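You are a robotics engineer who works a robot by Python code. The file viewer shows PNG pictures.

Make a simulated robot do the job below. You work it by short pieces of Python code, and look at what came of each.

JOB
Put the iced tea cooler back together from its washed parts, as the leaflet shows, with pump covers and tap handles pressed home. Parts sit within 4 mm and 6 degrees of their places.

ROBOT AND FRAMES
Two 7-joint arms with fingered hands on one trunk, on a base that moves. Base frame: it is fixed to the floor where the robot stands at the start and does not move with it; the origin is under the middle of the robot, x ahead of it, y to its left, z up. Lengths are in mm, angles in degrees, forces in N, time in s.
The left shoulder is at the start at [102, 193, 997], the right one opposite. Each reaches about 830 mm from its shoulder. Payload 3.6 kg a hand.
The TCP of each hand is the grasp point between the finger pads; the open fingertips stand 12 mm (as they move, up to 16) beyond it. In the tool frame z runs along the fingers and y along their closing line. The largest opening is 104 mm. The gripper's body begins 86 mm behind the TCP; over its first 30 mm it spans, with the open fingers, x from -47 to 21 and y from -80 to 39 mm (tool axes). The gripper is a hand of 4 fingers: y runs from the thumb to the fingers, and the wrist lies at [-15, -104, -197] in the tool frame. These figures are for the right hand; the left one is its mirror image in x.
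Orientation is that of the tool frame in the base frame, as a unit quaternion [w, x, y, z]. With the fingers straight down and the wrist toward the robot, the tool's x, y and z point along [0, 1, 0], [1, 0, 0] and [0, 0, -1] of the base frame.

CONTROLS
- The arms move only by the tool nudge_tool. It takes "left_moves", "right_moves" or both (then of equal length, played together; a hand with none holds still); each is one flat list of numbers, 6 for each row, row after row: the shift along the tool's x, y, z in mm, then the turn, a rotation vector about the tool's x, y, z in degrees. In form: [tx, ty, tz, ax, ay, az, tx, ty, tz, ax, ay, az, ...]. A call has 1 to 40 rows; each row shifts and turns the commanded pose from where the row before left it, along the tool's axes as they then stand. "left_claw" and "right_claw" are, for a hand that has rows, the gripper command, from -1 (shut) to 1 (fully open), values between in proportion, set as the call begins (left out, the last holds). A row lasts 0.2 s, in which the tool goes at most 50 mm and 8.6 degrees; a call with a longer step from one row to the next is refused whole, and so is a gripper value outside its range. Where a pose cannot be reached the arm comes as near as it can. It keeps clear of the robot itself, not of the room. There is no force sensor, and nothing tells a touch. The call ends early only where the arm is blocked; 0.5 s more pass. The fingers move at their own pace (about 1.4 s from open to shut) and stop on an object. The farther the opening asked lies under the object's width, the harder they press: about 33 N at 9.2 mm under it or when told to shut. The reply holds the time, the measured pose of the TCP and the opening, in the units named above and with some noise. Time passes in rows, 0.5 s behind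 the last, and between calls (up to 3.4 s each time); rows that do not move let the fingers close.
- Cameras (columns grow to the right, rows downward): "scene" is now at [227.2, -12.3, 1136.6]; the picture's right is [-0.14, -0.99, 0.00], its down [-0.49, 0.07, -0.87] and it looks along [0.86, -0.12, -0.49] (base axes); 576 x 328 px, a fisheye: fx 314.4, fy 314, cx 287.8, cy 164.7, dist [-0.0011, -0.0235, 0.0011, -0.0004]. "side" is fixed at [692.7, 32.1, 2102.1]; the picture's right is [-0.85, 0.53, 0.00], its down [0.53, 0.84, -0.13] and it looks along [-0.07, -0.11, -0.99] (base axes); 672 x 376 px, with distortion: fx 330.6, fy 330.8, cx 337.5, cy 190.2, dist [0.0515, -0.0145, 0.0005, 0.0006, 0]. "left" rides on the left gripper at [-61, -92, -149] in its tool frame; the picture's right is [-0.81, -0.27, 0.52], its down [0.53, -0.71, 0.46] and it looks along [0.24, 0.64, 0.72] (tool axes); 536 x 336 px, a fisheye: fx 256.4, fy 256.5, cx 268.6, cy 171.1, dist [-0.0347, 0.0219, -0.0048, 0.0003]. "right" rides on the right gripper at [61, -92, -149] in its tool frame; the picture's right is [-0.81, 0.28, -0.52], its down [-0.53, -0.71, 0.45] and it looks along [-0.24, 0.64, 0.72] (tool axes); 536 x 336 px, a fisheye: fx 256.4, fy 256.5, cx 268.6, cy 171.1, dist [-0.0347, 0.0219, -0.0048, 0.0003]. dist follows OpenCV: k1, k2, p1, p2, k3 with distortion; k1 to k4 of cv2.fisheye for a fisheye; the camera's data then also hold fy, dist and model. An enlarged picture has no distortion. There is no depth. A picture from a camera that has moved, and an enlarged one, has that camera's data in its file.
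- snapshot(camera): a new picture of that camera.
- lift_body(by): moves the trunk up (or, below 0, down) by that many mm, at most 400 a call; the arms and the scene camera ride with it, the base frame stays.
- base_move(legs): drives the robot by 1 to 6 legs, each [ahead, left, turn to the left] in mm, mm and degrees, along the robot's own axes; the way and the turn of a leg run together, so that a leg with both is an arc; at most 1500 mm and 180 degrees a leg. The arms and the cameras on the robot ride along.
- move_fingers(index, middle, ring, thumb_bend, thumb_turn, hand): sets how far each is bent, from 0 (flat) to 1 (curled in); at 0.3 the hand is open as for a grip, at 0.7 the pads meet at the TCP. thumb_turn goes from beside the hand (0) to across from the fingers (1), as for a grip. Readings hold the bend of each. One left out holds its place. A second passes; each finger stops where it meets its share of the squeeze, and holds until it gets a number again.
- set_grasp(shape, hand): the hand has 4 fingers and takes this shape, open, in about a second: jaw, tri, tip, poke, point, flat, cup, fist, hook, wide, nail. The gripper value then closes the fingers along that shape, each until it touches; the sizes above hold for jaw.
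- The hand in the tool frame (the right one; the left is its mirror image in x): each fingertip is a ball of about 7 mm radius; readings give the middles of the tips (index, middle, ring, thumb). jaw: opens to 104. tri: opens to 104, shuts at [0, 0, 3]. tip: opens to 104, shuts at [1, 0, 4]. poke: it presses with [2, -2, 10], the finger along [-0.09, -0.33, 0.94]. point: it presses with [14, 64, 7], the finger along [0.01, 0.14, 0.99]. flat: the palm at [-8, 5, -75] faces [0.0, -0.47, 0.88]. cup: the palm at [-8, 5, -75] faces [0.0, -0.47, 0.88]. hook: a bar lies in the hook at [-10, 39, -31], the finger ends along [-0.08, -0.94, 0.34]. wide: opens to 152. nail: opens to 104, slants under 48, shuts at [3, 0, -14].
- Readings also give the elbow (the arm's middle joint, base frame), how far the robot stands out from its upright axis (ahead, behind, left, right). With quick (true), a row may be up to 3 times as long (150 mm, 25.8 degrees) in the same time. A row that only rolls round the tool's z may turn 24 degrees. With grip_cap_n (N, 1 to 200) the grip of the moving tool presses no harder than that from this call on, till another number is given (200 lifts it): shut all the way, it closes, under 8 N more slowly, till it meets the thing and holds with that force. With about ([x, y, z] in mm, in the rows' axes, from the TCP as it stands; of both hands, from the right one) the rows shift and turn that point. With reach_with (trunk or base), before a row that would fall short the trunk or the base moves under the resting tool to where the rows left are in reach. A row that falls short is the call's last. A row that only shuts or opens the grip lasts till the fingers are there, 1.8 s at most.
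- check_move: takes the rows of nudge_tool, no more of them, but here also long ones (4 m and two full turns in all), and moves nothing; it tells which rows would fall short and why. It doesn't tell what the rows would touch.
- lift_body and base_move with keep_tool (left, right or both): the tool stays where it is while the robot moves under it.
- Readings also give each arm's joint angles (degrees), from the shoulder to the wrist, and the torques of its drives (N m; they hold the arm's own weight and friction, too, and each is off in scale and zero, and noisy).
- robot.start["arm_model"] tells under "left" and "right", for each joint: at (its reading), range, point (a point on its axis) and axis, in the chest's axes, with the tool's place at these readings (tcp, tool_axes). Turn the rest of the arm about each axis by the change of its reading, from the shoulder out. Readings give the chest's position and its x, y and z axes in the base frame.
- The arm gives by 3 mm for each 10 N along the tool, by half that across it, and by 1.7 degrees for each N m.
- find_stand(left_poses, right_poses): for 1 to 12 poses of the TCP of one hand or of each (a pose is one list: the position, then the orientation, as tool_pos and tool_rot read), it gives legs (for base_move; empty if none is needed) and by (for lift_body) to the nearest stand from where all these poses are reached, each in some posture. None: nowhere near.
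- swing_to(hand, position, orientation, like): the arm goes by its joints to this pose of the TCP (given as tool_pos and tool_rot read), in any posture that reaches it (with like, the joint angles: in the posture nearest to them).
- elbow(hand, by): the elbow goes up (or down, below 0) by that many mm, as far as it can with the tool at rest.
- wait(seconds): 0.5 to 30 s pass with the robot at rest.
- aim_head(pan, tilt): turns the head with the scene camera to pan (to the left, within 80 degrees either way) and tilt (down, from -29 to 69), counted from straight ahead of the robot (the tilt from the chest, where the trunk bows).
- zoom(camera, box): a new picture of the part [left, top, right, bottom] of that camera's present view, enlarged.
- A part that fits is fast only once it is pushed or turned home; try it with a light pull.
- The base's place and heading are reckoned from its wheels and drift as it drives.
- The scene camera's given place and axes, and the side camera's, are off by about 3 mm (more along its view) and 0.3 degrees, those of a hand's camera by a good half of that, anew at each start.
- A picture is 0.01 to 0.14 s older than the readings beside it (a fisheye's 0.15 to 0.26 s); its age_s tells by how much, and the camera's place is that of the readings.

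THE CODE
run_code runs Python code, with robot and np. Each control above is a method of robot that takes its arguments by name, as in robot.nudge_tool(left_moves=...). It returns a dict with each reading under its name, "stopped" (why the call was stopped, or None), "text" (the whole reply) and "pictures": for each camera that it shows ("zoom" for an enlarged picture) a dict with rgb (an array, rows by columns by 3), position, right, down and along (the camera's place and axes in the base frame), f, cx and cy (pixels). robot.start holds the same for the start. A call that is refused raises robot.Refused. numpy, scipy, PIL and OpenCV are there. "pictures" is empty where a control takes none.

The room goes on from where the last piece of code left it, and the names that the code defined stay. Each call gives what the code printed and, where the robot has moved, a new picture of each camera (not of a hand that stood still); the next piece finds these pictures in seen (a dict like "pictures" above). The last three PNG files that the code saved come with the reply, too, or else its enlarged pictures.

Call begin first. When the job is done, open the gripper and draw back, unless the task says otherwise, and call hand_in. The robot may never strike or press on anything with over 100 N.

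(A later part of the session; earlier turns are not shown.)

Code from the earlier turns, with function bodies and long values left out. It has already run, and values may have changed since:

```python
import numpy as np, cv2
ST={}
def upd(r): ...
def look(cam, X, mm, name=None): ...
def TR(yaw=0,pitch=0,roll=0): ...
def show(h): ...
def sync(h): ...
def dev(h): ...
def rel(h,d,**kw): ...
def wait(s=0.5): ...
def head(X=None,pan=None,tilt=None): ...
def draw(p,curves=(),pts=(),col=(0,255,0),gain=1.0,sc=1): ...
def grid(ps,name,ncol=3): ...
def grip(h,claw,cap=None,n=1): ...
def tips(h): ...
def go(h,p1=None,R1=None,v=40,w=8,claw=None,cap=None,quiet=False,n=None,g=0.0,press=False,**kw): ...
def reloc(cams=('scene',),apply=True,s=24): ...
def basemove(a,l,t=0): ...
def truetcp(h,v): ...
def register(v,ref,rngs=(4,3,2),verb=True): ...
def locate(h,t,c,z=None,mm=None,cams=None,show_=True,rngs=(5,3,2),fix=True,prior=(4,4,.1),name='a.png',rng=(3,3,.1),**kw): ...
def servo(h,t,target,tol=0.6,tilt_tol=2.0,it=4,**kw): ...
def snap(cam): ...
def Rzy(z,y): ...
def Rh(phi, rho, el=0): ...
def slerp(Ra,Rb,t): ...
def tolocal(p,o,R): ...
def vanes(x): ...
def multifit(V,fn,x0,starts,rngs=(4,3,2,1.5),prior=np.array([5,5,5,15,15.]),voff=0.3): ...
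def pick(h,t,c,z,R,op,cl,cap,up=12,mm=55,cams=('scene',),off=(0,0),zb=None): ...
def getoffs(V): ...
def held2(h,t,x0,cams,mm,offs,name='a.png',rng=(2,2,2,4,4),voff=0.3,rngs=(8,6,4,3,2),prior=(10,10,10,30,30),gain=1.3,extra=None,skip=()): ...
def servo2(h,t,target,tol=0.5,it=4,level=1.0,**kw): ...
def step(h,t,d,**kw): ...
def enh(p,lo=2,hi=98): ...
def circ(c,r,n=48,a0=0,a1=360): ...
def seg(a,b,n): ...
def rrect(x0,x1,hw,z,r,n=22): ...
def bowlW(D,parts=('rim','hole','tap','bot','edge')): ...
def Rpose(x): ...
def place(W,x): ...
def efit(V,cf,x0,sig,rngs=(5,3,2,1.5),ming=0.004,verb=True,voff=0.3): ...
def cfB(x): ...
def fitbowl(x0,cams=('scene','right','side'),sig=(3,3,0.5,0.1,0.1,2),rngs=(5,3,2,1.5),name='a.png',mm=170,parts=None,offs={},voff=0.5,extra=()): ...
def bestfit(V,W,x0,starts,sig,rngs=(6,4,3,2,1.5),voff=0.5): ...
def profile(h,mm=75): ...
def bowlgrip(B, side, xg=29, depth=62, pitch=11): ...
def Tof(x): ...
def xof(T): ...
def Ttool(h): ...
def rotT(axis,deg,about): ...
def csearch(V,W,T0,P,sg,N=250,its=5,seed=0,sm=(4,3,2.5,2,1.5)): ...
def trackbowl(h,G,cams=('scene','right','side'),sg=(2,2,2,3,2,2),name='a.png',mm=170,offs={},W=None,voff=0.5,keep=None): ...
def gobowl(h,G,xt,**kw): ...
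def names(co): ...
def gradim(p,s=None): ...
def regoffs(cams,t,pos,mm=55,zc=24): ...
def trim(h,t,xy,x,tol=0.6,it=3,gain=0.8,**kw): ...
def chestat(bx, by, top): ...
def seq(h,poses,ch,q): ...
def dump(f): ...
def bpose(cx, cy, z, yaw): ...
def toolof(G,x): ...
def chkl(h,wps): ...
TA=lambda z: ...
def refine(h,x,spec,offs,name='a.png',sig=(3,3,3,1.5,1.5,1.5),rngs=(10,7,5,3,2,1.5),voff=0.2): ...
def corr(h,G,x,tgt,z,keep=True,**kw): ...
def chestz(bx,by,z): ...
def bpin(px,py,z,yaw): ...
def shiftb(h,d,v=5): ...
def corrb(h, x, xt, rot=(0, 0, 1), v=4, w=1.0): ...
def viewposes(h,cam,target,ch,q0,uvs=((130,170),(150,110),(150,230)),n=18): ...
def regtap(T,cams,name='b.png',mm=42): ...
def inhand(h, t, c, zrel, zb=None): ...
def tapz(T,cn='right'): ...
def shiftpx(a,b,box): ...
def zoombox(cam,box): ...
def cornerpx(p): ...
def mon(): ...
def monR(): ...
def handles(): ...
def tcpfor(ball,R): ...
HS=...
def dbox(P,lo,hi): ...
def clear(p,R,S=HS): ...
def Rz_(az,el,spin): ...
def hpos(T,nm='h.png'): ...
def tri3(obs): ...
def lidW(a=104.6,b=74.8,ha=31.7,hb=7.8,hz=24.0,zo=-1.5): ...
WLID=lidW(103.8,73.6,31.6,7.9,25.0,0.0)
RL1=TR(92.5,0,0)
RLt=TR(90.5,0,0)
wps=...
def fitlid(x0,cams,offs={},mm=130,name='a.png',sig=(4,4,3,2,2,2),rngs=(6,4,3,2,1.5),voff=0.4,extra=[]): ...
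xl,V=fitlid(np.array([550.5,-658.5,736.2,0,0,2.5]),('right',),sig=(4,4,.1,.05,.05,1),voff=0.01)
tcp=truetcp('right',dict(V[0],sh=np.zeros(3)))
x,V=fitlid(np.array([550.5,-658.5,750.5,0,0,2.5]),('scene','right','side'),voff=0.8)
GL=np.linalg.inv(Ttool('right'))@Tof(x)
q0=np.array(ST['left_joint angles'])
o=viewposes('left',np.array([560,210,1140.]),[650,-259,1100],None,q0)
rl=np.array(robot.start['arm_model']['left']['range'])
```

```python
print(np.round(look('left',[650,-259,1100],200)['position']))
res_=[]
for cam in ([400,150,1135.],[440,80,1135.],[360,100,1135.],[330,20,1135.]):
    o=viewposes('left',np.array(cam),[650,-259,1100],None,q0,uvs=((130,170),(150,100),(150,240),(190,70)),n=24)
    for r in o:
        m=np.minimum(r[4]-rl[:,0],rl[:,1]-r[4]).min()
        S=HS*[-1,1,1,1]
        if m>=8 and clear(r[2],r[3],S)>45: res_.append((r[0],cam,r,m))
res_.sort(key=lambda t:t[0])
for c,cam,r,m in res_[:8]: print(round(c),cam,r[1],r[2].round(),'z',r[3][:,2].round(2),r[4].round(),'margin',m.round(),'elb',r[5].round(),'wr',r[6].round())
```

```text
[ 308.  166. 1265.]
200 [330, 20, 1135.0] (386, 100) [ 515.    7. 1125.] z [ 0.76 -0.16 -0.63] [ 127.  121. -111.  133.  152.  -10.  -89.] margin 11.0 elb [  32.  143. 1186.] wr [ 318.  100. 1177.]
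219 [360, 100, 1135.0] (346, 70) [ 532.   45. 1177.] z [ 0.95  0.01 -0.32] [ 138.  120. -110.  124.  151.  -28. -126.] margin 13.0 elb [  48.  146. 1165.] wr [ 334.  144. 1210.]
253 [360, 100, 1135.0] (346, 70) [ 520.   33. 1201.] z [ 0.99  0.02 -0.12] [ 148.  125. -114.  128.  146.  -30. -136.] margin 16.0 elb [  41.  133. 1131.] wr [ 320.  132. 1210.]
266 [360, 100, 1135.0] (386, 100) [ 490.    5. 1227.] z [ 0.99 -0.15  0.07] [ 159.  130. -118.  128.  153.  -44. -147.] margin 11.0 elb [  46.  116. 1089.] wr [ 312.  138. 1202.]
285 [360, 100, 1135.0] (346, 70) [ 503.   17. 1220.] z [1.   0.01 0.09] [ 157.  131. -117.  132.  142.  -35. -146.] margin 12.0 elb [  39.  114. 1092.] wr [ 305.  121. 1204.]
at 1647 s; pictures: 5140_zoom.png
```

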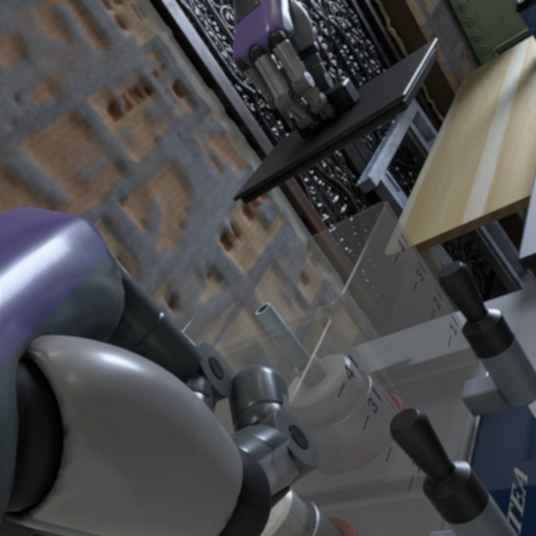

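```python
pl,Rl=np.array([530,125,1050.]),TR(-48,-28,0)
print(chkl('left',[(pl,Rl)]))
go('left',pl,Rl,v=25,w=6)
head(pan=8,tilt=25); wait(0.6)
offs=regoffs(('scene','side','left'),'cov',[665.2,-259.1,969.2])
sp=[('scene',(30,0,130),140),('side',(30,0,130),140),('left',(30,0,130),140),('scene',(164,0,20),45)]
xB,_=refine(None,np.array([666.3,-258.6,920.5,0,0,180.7]),sp,offs,name='a.png',sig=(3,3,1,0.2,0.2,1.5),rngs=(5,3,2,1.5))
grid([enh(look('left',[630,-480,1150],90),1,90)['rgb'],enh(look('left',[525,-405,1150],25),1,90)['rgb']],'b.png')
```

```text
every row is in reach
left p [ 530.3  125.3 1050.8] ypr [-47.98 -28.23  -0.16] w 95.9 elb [ 153.  174. 1237.] q [93, 97, -85, 82, 163, -60, -91]
   dev [0.3 0.3 0.8] [-0.27 -0.05 -0.05]
fit [ 665.46 -258.52  969.04   -0.      0.  ] ['scene 187/360'] []
fit [ 664.4  -260.29  966.93    0.      0.  ] ['side 214/402'] []
fit [ 664.35 -258.09  969.77   -0.      0.  ] ['left 136/322'] []
{'scene': array([-0.01, -0.54, -0.09]), 'side': array([ 0.75,  0.43, -0.15]), 'left': array([ 0.14,  0.14, -0.14])}
Traceback (most recent call last):
  File "code302", line 7, in <module>
    xB,_=refine(None,np.array([666.3,-258.6,920.5,0,0,180.7]),sp,offs,name='a.png',sig=(3,3,1,0.2,0.2,1.5),rngs=(5,3,2,1.5))
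         ~~~~~~^^^^^^^^^^^^^^^^^^^^^^^^^^^^^^^^^^^^^^^^^^^^^^^^^^^^^^^^^^^^^^^^^^^^^^^^^^^^^^^^^^^^^^^^^^^^^^^^^^^^^^^^^^^^^
  File "code192", line 5, in refine
    p=dict(look(cn,c,mm)); p['position']=np.array(p['position'])+offs.get(cn,0); V.append(p)
           ~~~~^^^^^^^^^
Refused: 338 is not a number from 0 to 328
at 1651 s; pictures: scene, left, side, 5154_zoom.png, 5156_zoom.png, 5158_zoom.png
```

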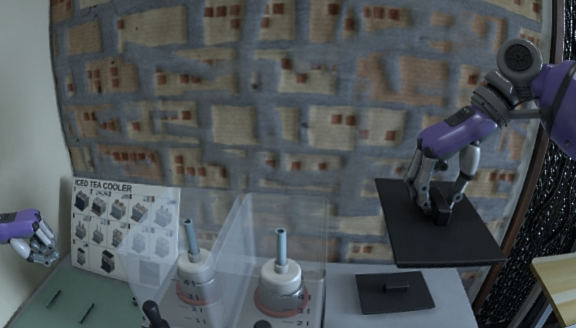

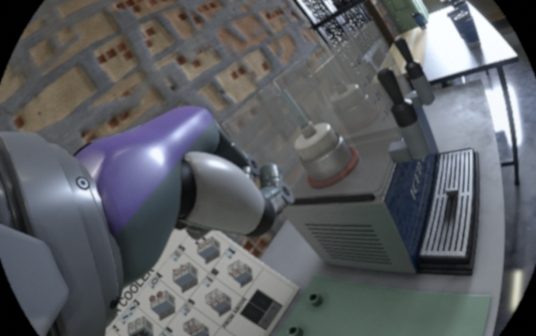

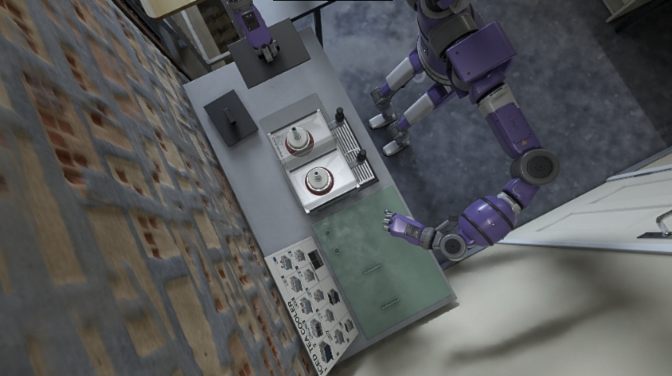

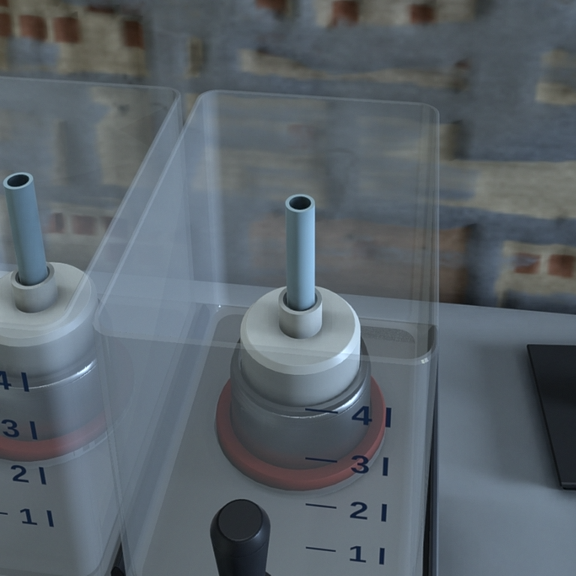

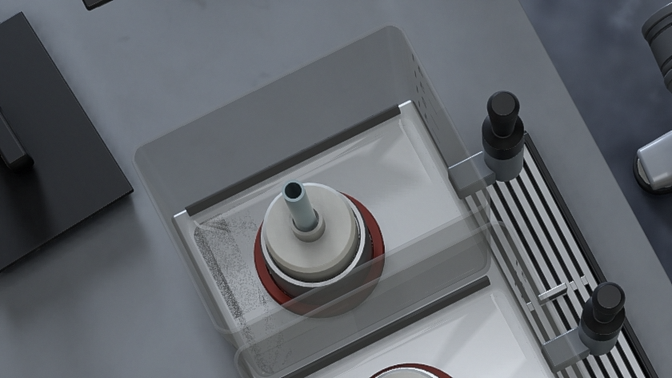

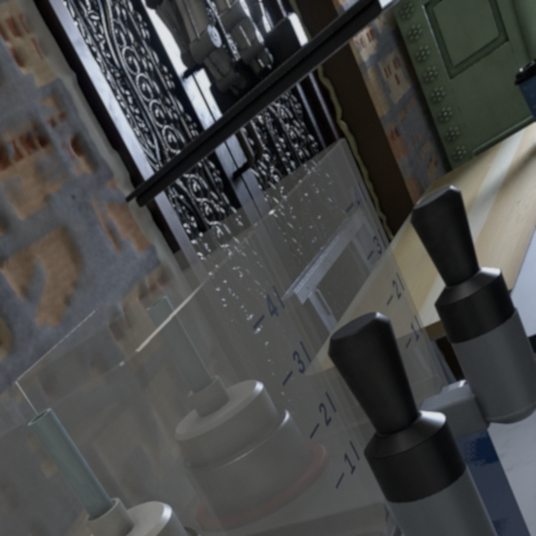

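```python
head(pan=8,tilt=32); wait(0.5)
offs=regoffs(('scene','side','left'),'cov',[665.2,-259.1,969.2])
def rimW(a=105.0,b=75.0,t=2.8): return rrect(-a,a,b,0,14,30)+rrect(-a+t,a-t,b-t,0,14,30)
def fitrim(c,offs,cams=('scene','side'),name='a.png',free=False):
    V=[]
    for cn in cams:
        p=dict(look(cn,c[:3],125)); p['position']=np.array(p['position'])+offs.get(cn,0); V.append(p)
    cf=lambda z:place(rimW(z[4],z[5]),[z[0],z[1],z[2],0,0,z[3]])
    z=efit(V,cf,list(c)+[105,75],[3,3,2,1]+([1,1] if free else [.05,.05]),rngs=(4,3,2,1.5),voff=0.2,ming=0.002)
    grid([draw(enh(p,1,99),curves=cf(z)) for p in V],name,3); return z
zB=fitrim([651,-259,1097,0.7],offs,free=True)
grid([enh(look('left',[630,-480,1150],90),1,90)['rgb'],enh(look('left',[735,-405,1150],25),1,90)['rgb'],enh(look('scene',[525,-405,1150],25),1,90)['rgb']],'b.png')
```

```text
fit [ 665.54 -258.56  969.04   -0.     -0.  ] ['scene 177/360'] []
fit [ 664.41 -260.33  966.82    0.      0.  ] ['side 214/402'] []
fit [ 664.45 -258.19  969.72   -0.     -0.  ] ['left 153/322'] []
{'scene': array([-0.06, -0.5 , -0.13]), 'side': array([ 0.75,  0.43, -0.15]), 'left': array([ 0.11,  0.12, -0.14])}
efit [ 651.1  -258.82 1098.25    0.76  105.15   74.96] [163, 158] / 208 [-0.  0. -0.  0. -0.  0.]
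at 1653 s; pictures: scene, side, a.png, b.png
```

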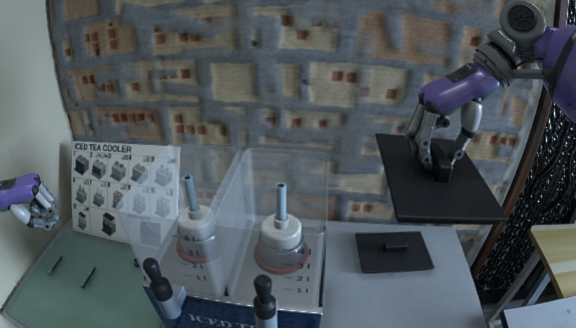

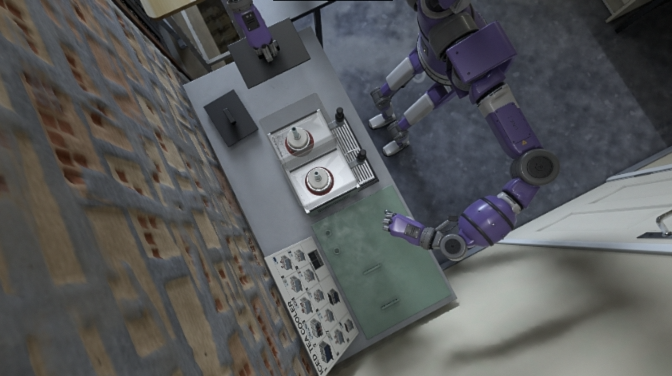

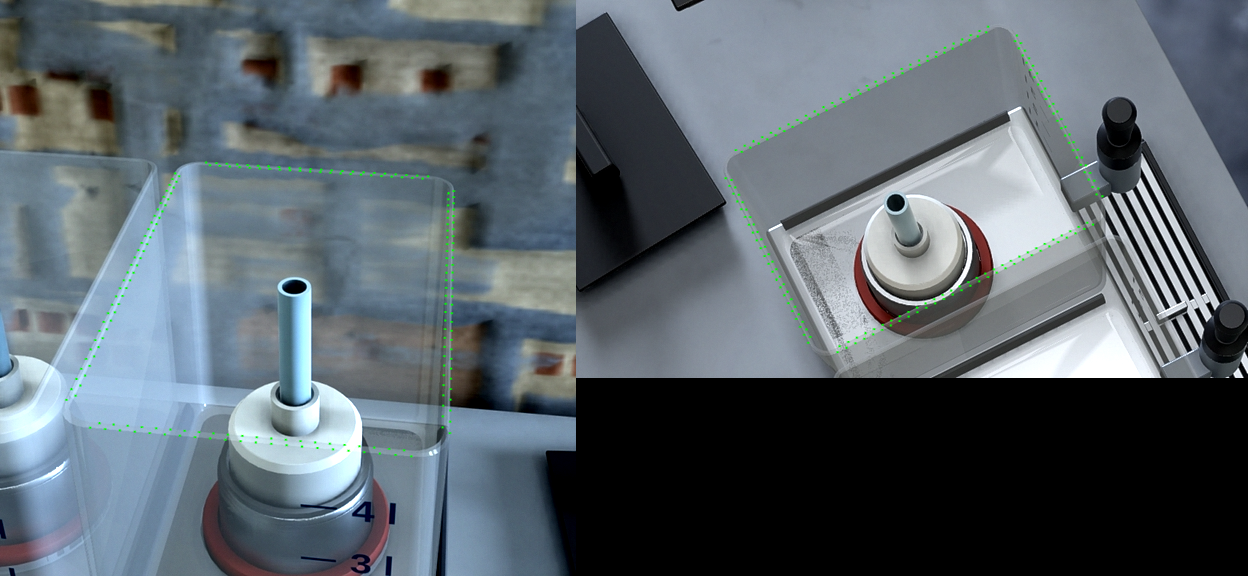

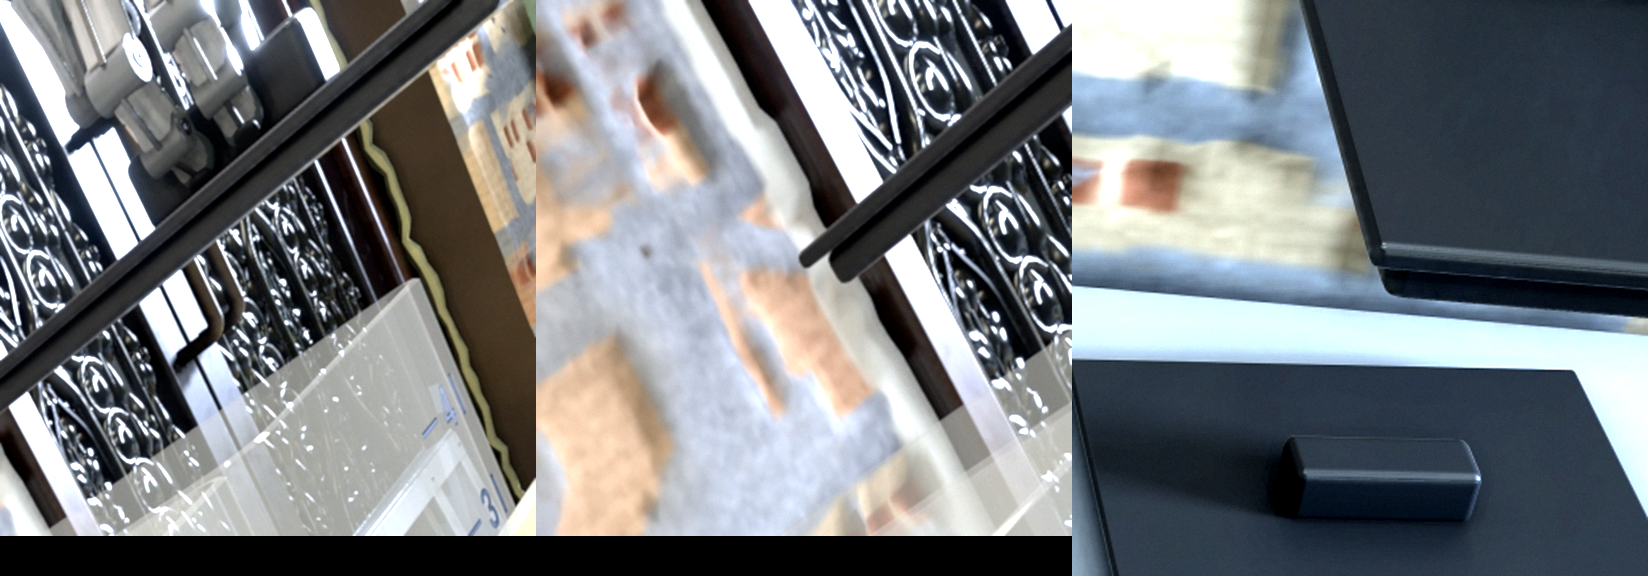

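```python
go('right',[651,-330,1165],RLt,v=14,quiet=True)
go('right',[651,-259,1160],RLt,v=10,quiet=True)
go('right',[651,-259,1140],RLt,v=6); wait(0.6)
RIM=place(rimW(),[zB[0],zB[1],zB[2],0,0,zB[3]])
offs2={k:v for k,v in offs.items()}
x,V=fitlid(xof(Ttool('right')@GL),('scene','side','left'),offs2,voff=0.2)
GL=np.linalg.inv(Ttool('right'))@Tof(x); print(GL.round(2))
```

```text
right p [ 653.1 -257.8 1139.9] ypr [90.63  0.11 -0.  ] w 16.5 elb [ 458. -558. 1296.] q [124, 11, -90, 60, -56, 70, 136]
   dev [ 2.1  1.2 -0.1] [-0.11 -0.01  0.13]
efit [ 652.7  -259.24 1125.33   -0.67    0.62    0.79] [61, 87, 82] / 140 [-0.2  0.2 -0.1  0.2 -0.2  0.1  0.   0.   0. ]
[[-1.    0.01 -0.01 -1.7 ]
 [ 0.    1.    0.01 -0.26]
 [ 0.01  0.01 -1.   14.67]
 [ 0.    0.    0.    1.  ]]
at 1660 s; pictures: scene, right, side, a.png
```

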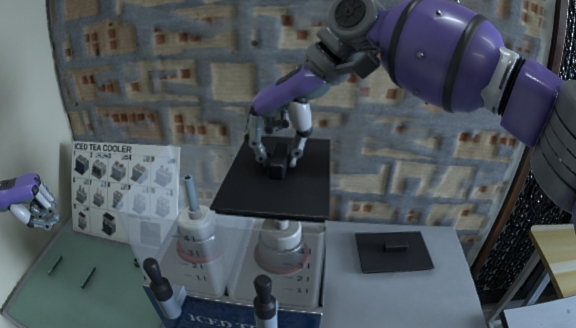

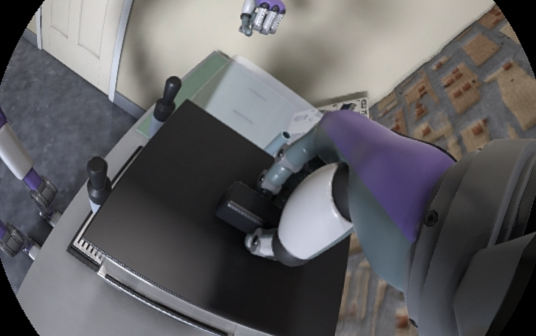

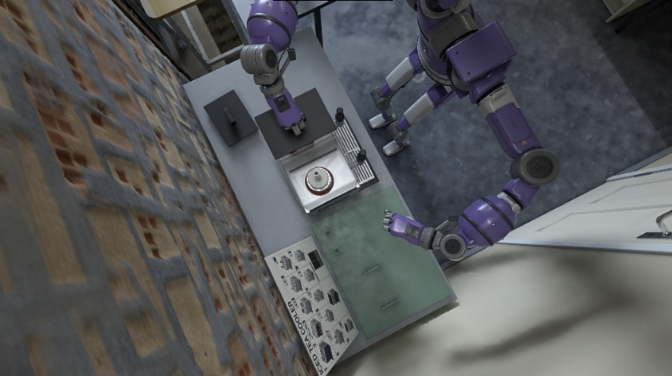

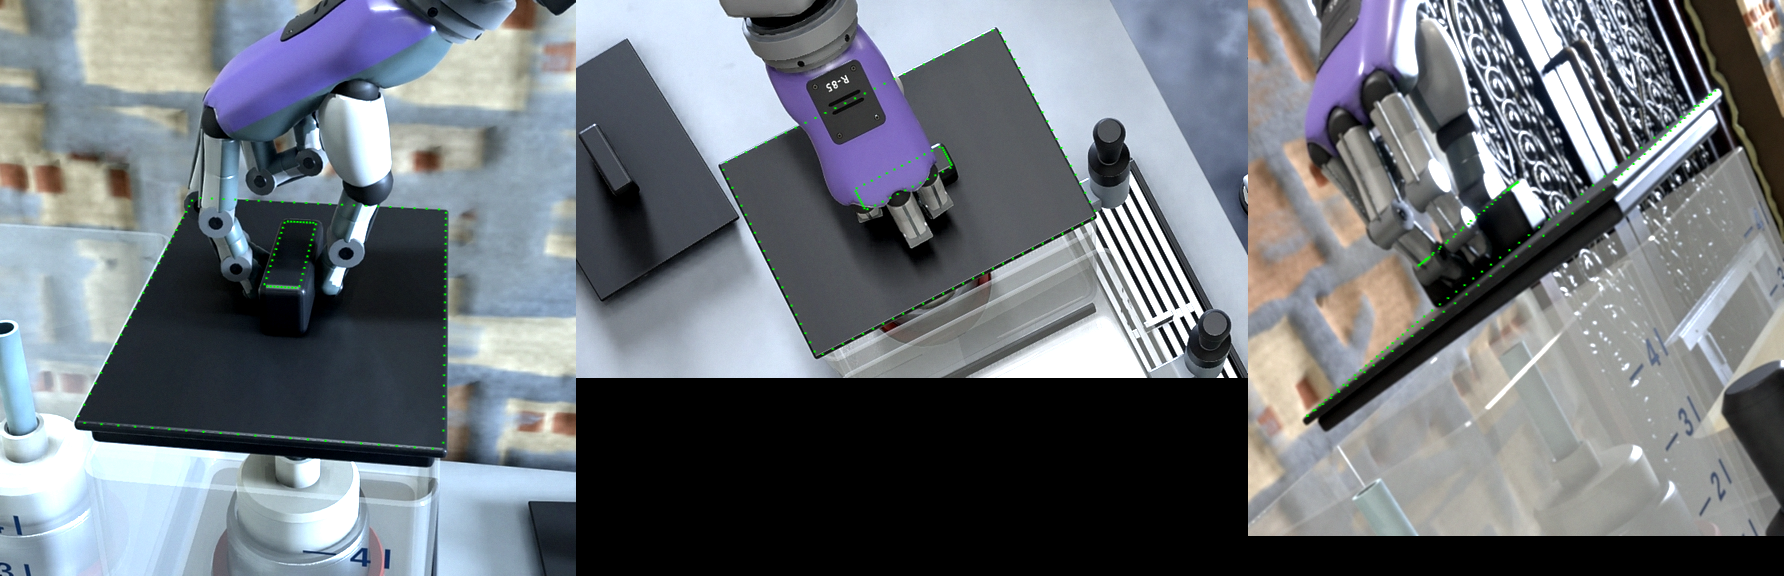

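```python
WLID=lidW(104.7,74.7,31.6,7.9,23.6,-0.7)
x,V=fitlid(x,('scene','side','left'),offs2,voff=0.2,rngs=(4,3,2,1.5))
corrb('right',x,[zB[0],zB[1],1115.5,0,0,zB[3]],rot=(0,0,1),v=3,w=0.5); wait(0.6)
x,V=fitlid(np.r_[zB[0],zB[1],1115.5,x[3],x[4],zB[3]],('scene','side','left'),offs2,voff=0.2,rngs=(5,4,3,2,1.5))
grid([enh(look('scene',c,22),1,99)['rgb'] for c in ([546,-185,1103],[547,-335,1103])]+[enh(look('left',[755,-183,1103],28),1,99)['rgb']],'b.png')
```

```text
efit [ 653.74 -259.33 1125.45   -0.6     0.7     0.82] [106, 84, 76] / 140 [-0.  -0.2 -0.3 -0.   0.2 -0.1  0.   0.   0.4]
right p [ 648.8 -258.8 1129.6] ypr [90.75  0.11 -0.  ] w 16.5 elb [ 460. -563. 1293.] q [123, 12, -90, 62, -57, 69, 136]
   dev [ 0.4 -0.3 -0.5] [-0.11 -0.01  0.31]
efit [ 650.32 -259.38 1114.88   -0.53    0.66    0.39] [60, 81, 89] / 140 [ 0.2 -0.2  0.1 -0.2  0.2 -0.1 -0.   0.  -0. ]
at 1662 s; pictures: scene, right, side, a.png, b.png
```

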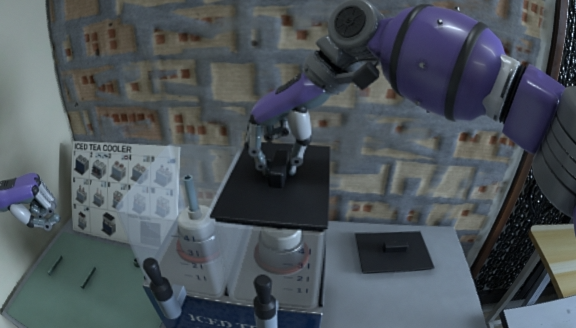

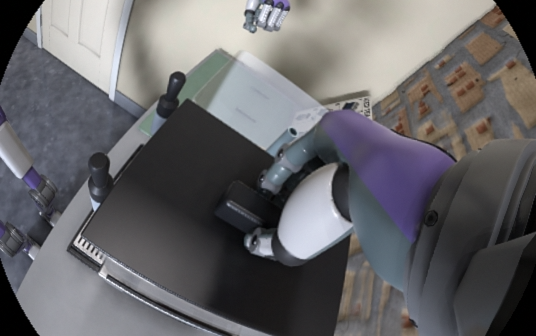

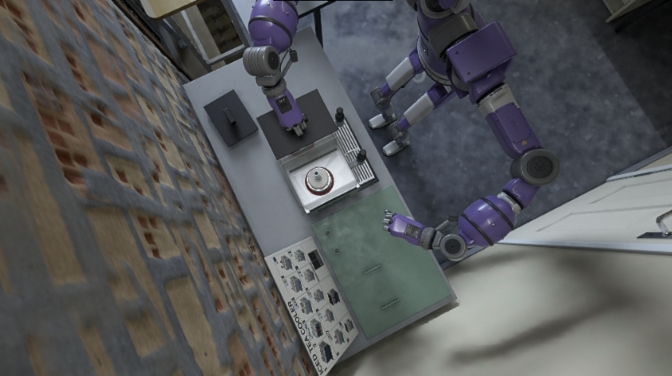

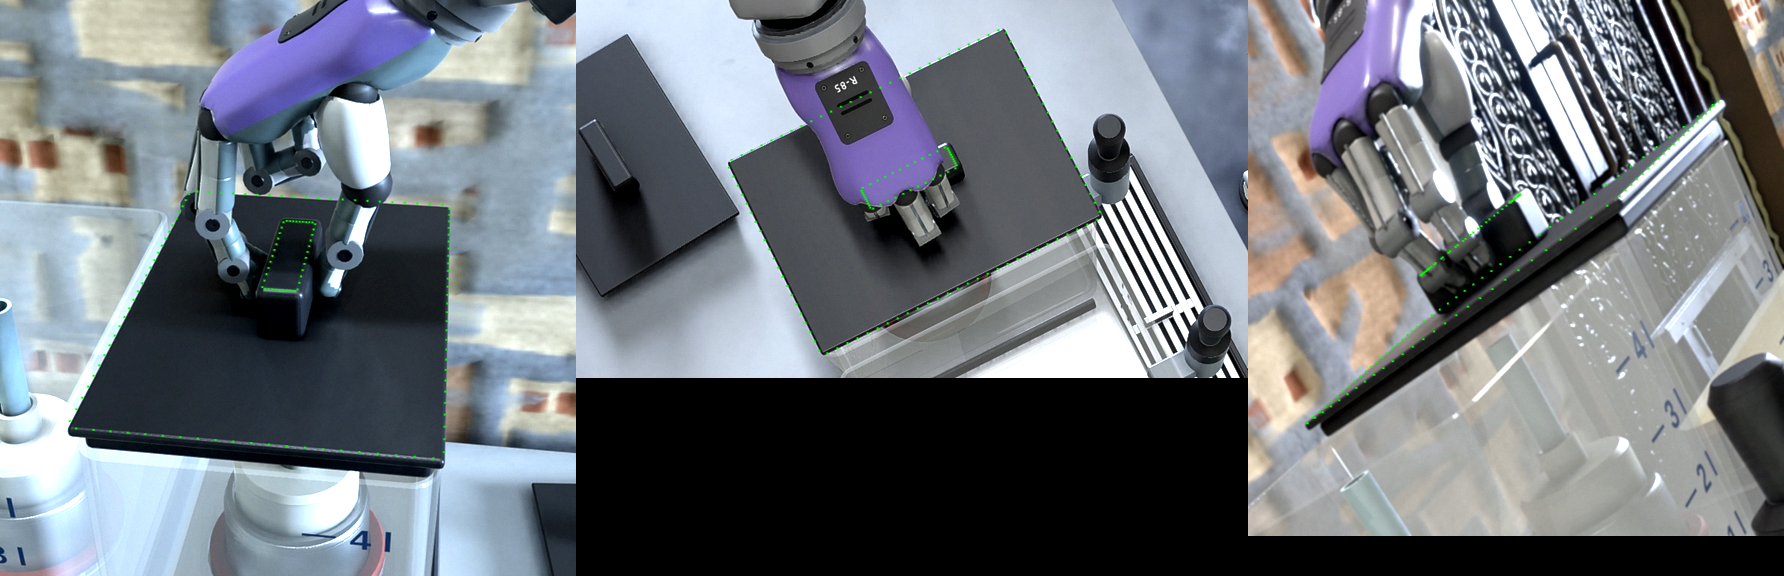

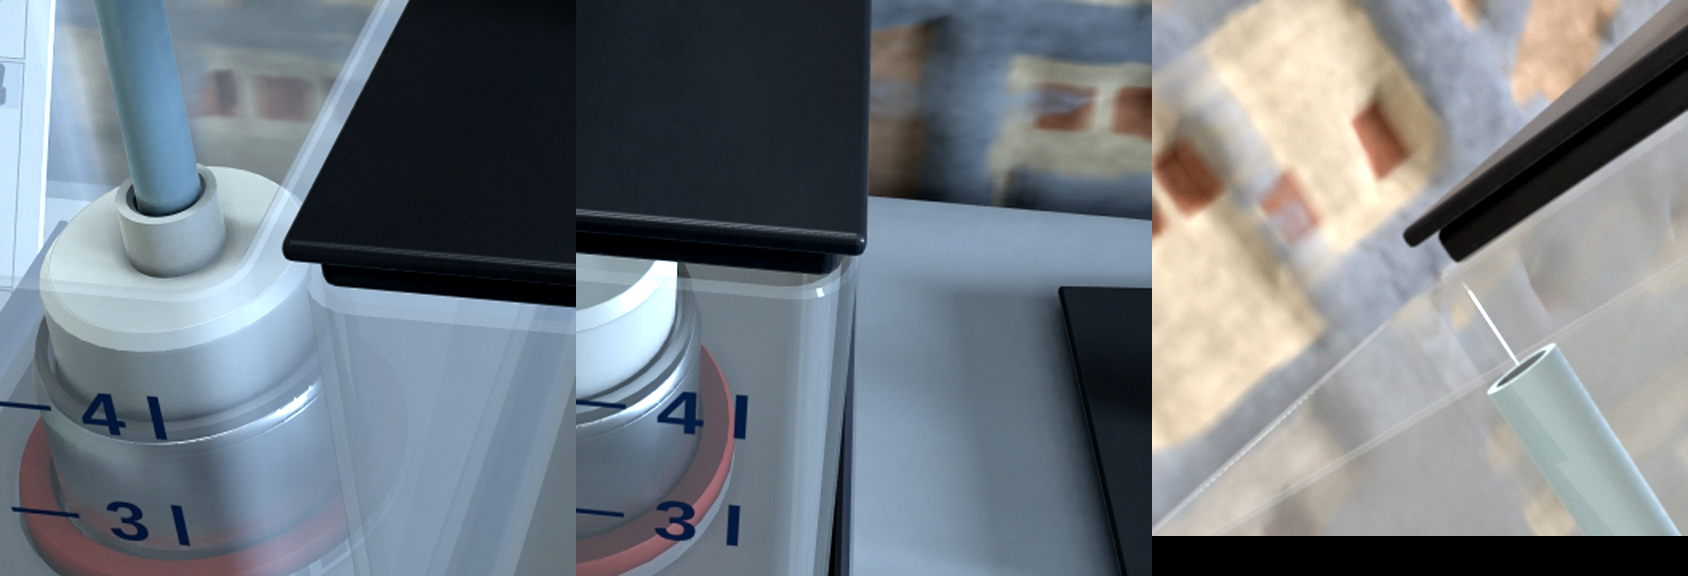

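```python
def lidxy(x,off,name='c.png'):
    p=dict(look('side',np.array(x[:3]),125)); p['position']=np.array(p['position'])+off
    def cf(z): return place(rrect(-z[3],z[3],z[4],-2.0,6,40),[z[0],z[1],x[2],x[3],x[4],z[2]])
    z=efit([p],cf,[x[0],x[1],x[5],105,75],[3,3,1,1,1],rngs=(5,3,2,1.5),voff=0.01,ming=0.03)
    grid([draw(enh(p,1,99),curves=cf(z))],name); return z
zc=lidxy(x,offs['side'])
```

```text
efit [ 649.94 -259.21    0.36  104.81   74.42] [123] / 140 [-0.  0. -0.]
at 1662 s; pictures: c.png
```

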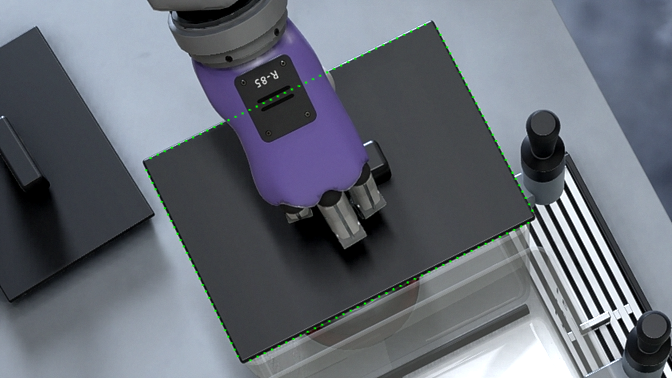

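```python
rel('right',[1.1,0.4,-1.5],v=1,quiet=True,press=True); wait(0.5)
x[2]-=1.5; zc=lidxy(x,offs['side']); print(np.round(ST['right_joint torques'],1),dev('right')[0].round(1))
ims=[]
for dz in (-4,-4,-3):
    rel('right',[0,0,dz],v=1,quiet=True,press=True); wait(0.5)
    print(np.round(ST['right_joint torques'],1),dev('right')[0].round(1))
    ims+=[enh(look('scene',c,22),1,99)['rgb'] for c in ([546,-185,1103],[547,-335,1103])]+[enh(look('left',[755,-183,1103],28),1,99)['rgb']]
    if dev('right')[0][2]>2.6: break
grid(ims,'b.png',3)
```

```text
efit [ 650.96 -258.97    0.34  104.8    74.43] [119] / 140 [ 0.  0. -0.]
[20.2  1.8  9.4 -1.3  0.6 -0.6  0.3] [ 0.6 -0.9 -0.8]
[20.3  1.2  9.3 -1.1  0.6 -0.6  0.3] [ 0.5  0.1 -1.1]
[20.2  1.   9.3 -1.2  0.6 -0.6  0.3] [ 0.6  0.  -0.9]
[17.6  0.4  7.7 -0.6  0.4 -0.4  0.3] [0.4 0.4 1.6]
at 1667 s; pictures: scene, right, side, c.png, b.png
```

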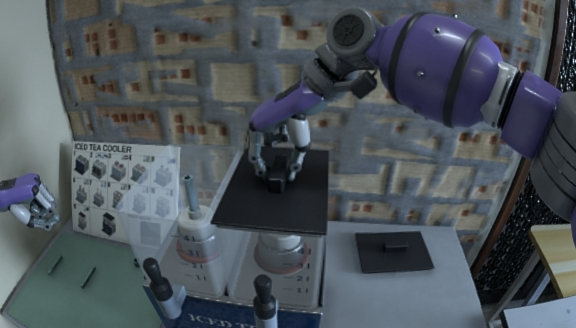

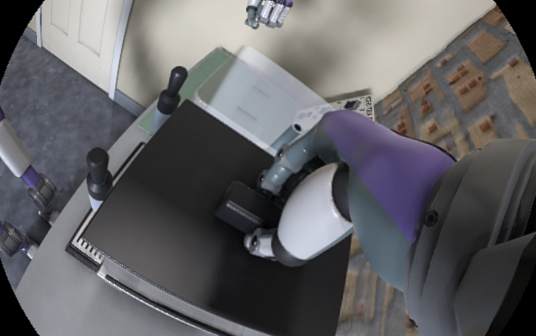

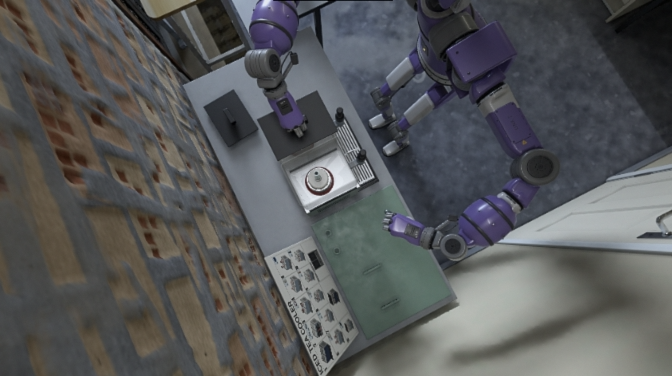

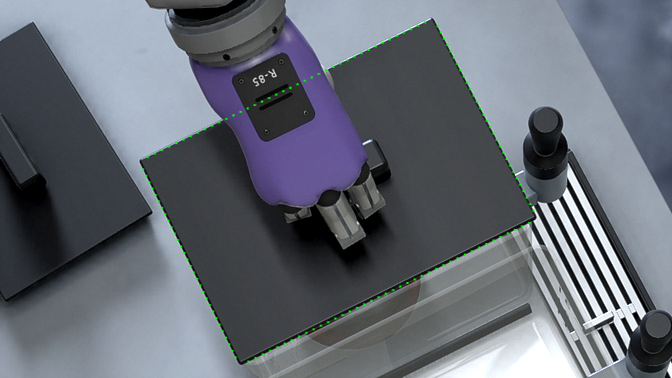

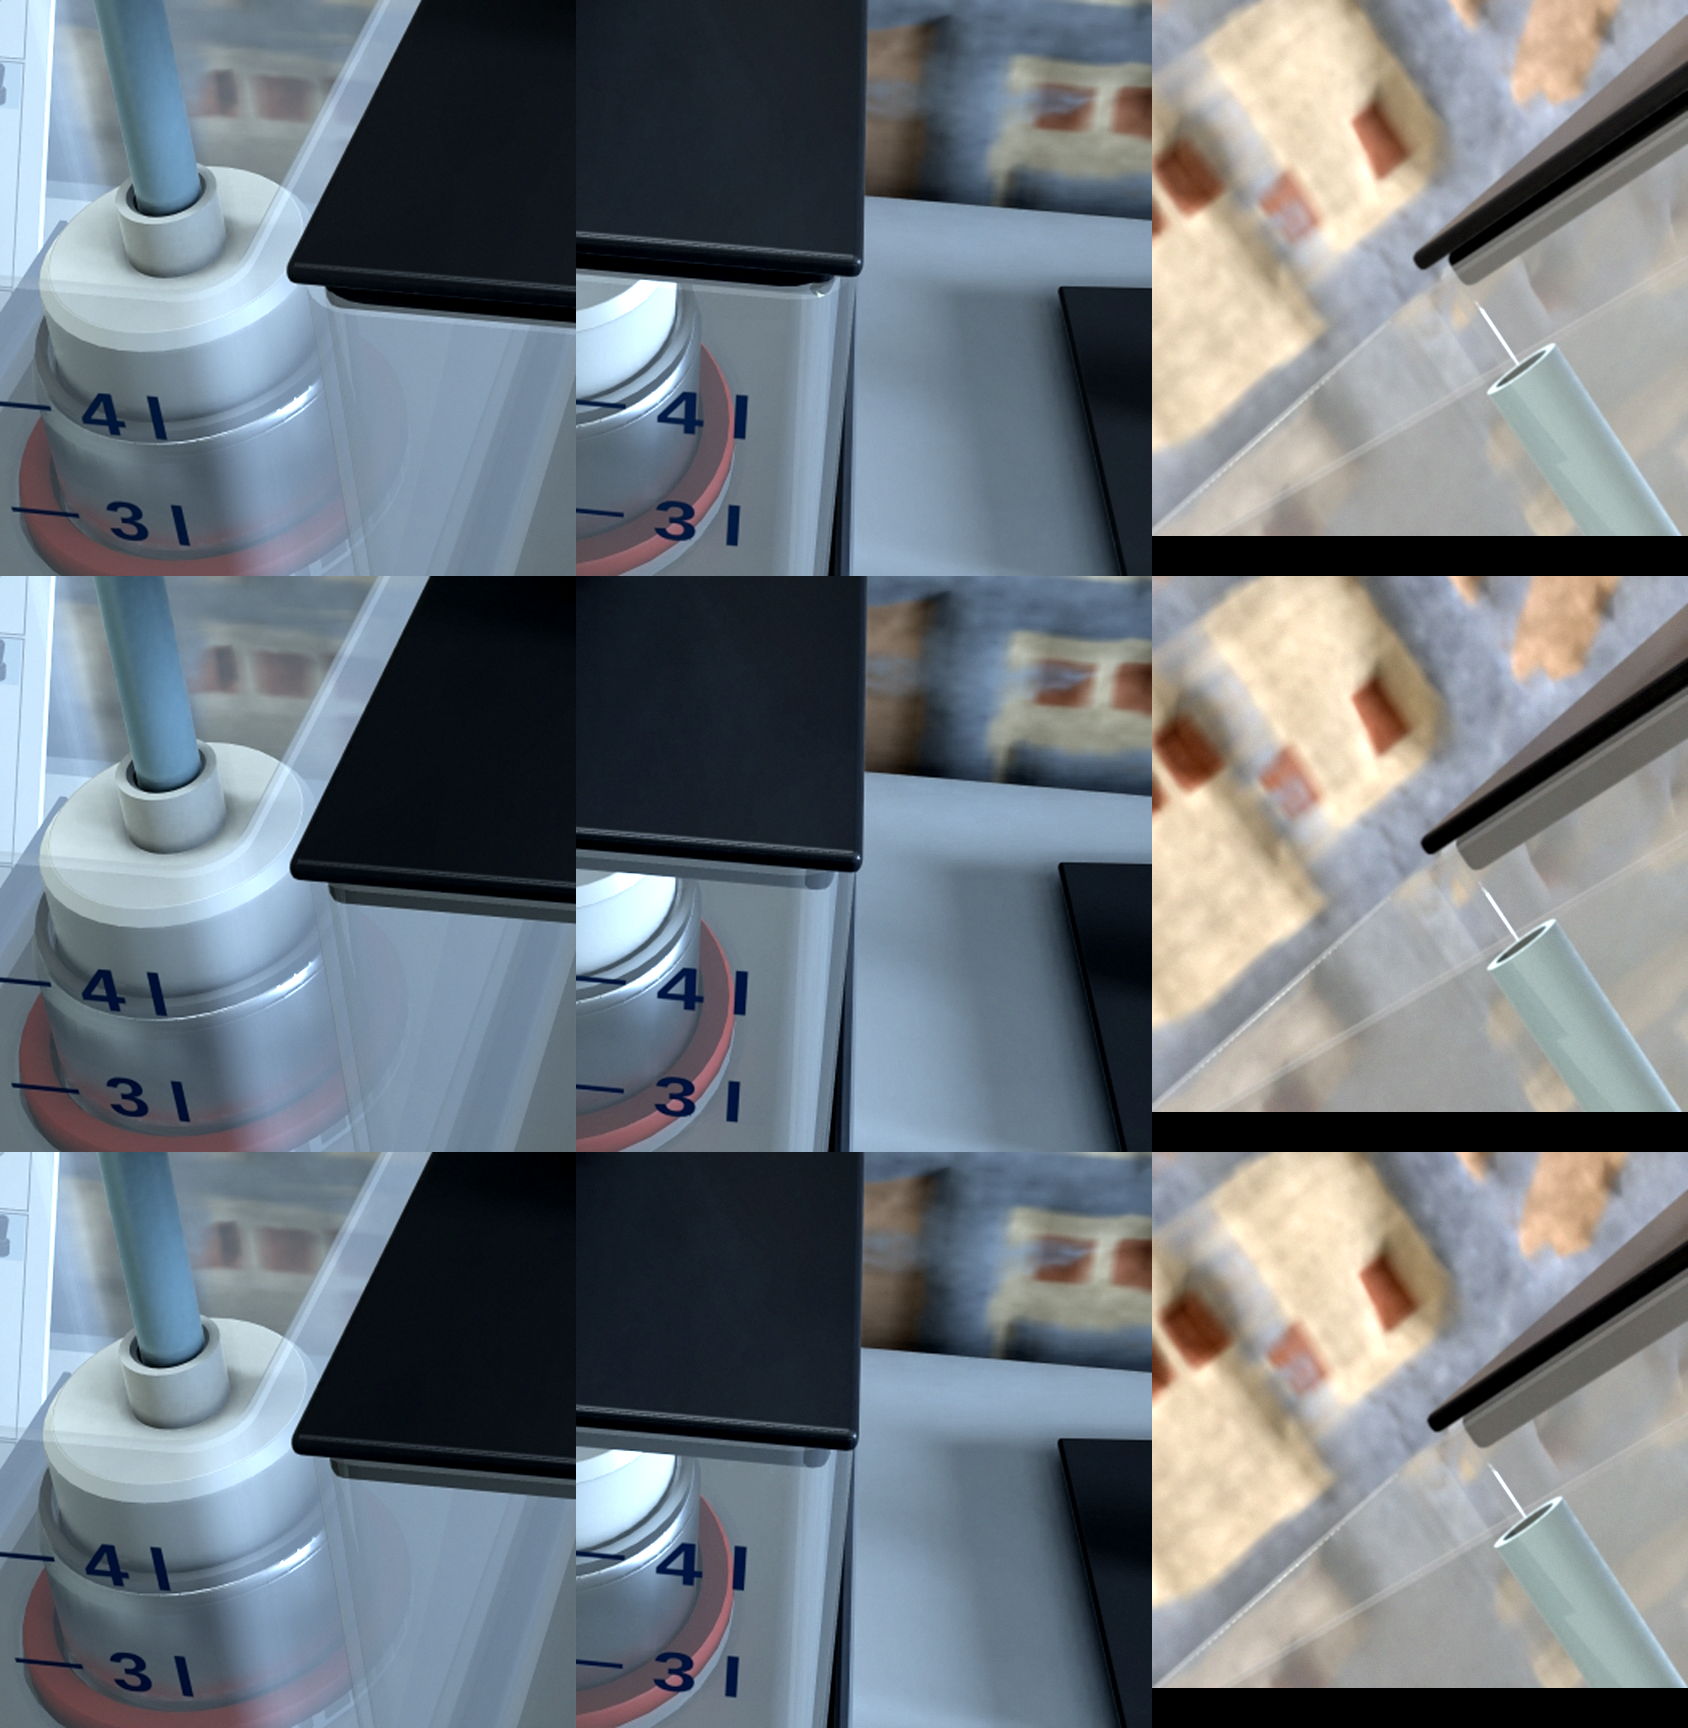

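```python
rel('right',[0,0,-3.5],v=1,quiet=True,press=True); wait(0.5)
print(np.round(ST['right_joint torques'],1),dev('right')[0].round(1))
rel('right',[0,0,4.5],v=1.5,quiet=True,press=True)
grip('right',-0.25,16,6)
rel('right',[0,0,30],v=6,quiet=True)
rel('right',[0,0,35],v=15,quiet=True)
go('right',[640,-480,1180],RLt,v=25,quiet=True); wait(0.5)
xl1,V=fitlid(np.r_[zB[0],zB[1],1103,0,0,zB[3]],('scene','side','left'),offs2,voff=0.2,rngs=(5,4,3,2,1.5))
zc=lidxy(xl1,offs['side'])
```

```text
right p [ 649.8 -257.7 1118.8] ypr [90.52 -0.12 -0.11] w 17.2 elb [ 462. -563. 1283.] q [122, 12, -91, 63, -58, 68, 136]
   dev [0.4 0.4 4.7] [ 0.12 -0.11  0.08]
[15.   0.3  5.5 -0.  -0.   0.1  0.2] [0.3 0.4 4.7]
efit [ 651.05 -259.2  1104.09    0.29   -0.04    0.7 ] [115, 105, 41] / 140 [ 0.1 -0.3 -0.2 -0.1  0.3 -0.1  0.  -0.   0.2]
efit [ 650.91 -259.17    0.69  104.89   74.75] [140] / 140 [-0.  0. -0.]
at 1677 s; pictures: scene, right, side, a.png, c.png
```

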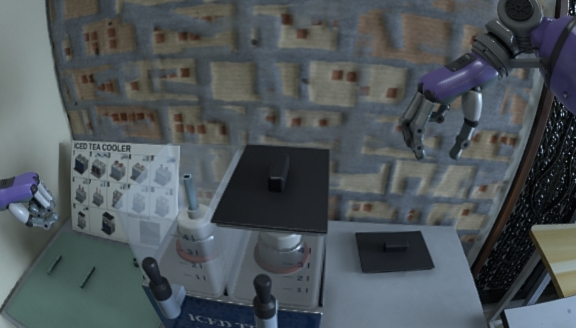

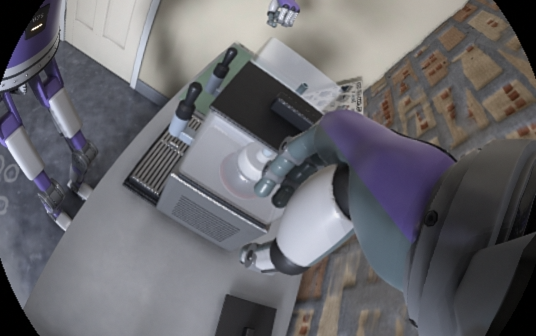

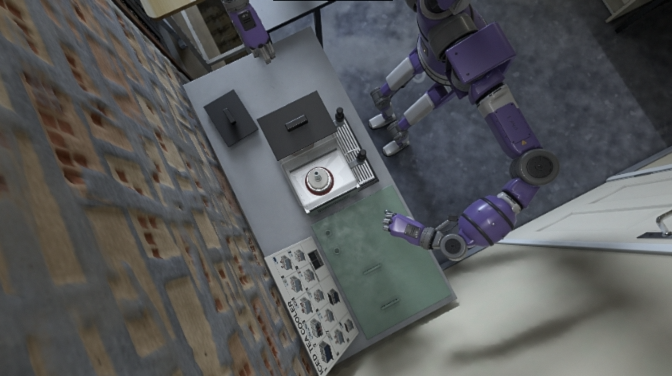

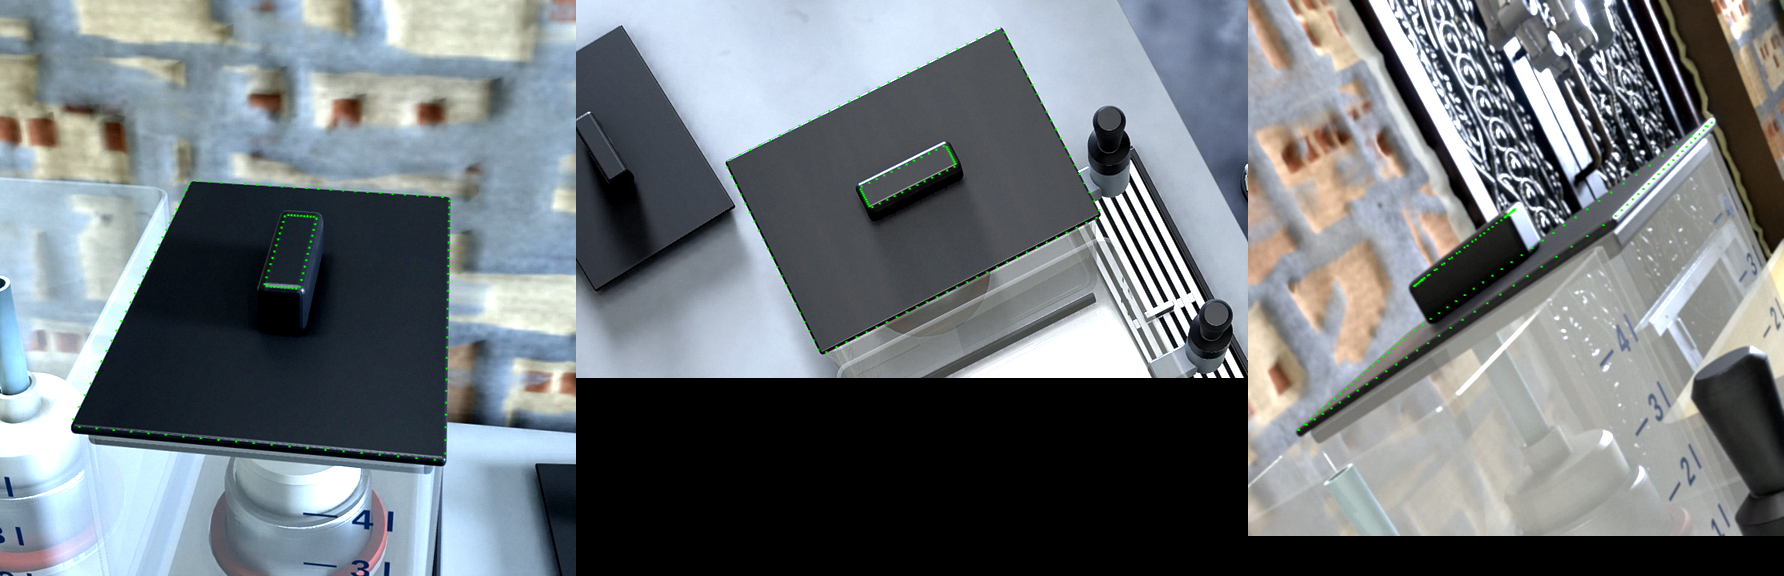

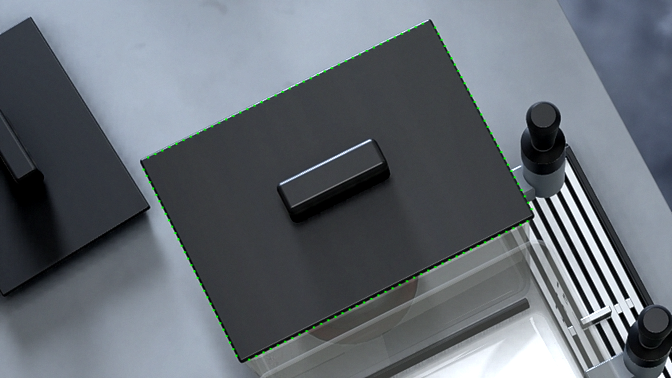

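```python
sync('right'); go('right',[560,-560,1150],TR(60,0,0),v=30,w=7,quiet=True)
r=basemove(155,80,0)
head(pan=25,tilt=30); wait(0.5); reloc()
sync('left'); sync('right'); show('left'); show('right'); print(ST['stands out'])
head(pan=-25,tilt=35); wait(0.5)
x2,V=fitlid(np.array([881,-550,736.2,0,0,90.]),('scene','side'),{'side':offs['side']},sig=(8,8,.3,.1,.1,4),rngs=(25,16,10,6,4,3,2,1.5),voff=0.5)
```

```text
base [ 258.75 -252.99    0.  ] -0.5384017690316449
reloc [-1.73 -0.62 -0.06 -0.04] [('scene', 90), ('scene', 20)] med px 0.05
left p [ 683.8  202.9 1049.5] ypr [-48.32 -28.22  -0.09] w 95.9 elb [ 308.  250. 1235.] q [94, 97, -84, 82, 162, -60, -91]
right p [ 715.  -479.4 1149.9] ypr [59.97 -0.03 -0.11] w 38.2 elb [ 439. -728. 1274.] q [132, 69, -92, 106, -64, 69, 157]
[515.0, 260.0, 670.0, 539.0]
efit [ 876.29 -545.22  735.29    0.29    0.23   96.27] [82, 78] / 140 [-0.4  0.1 -0.7  0.4 -0.1  0.1]
at 1686 s; pictures: scene, right, left, side, a.png
```

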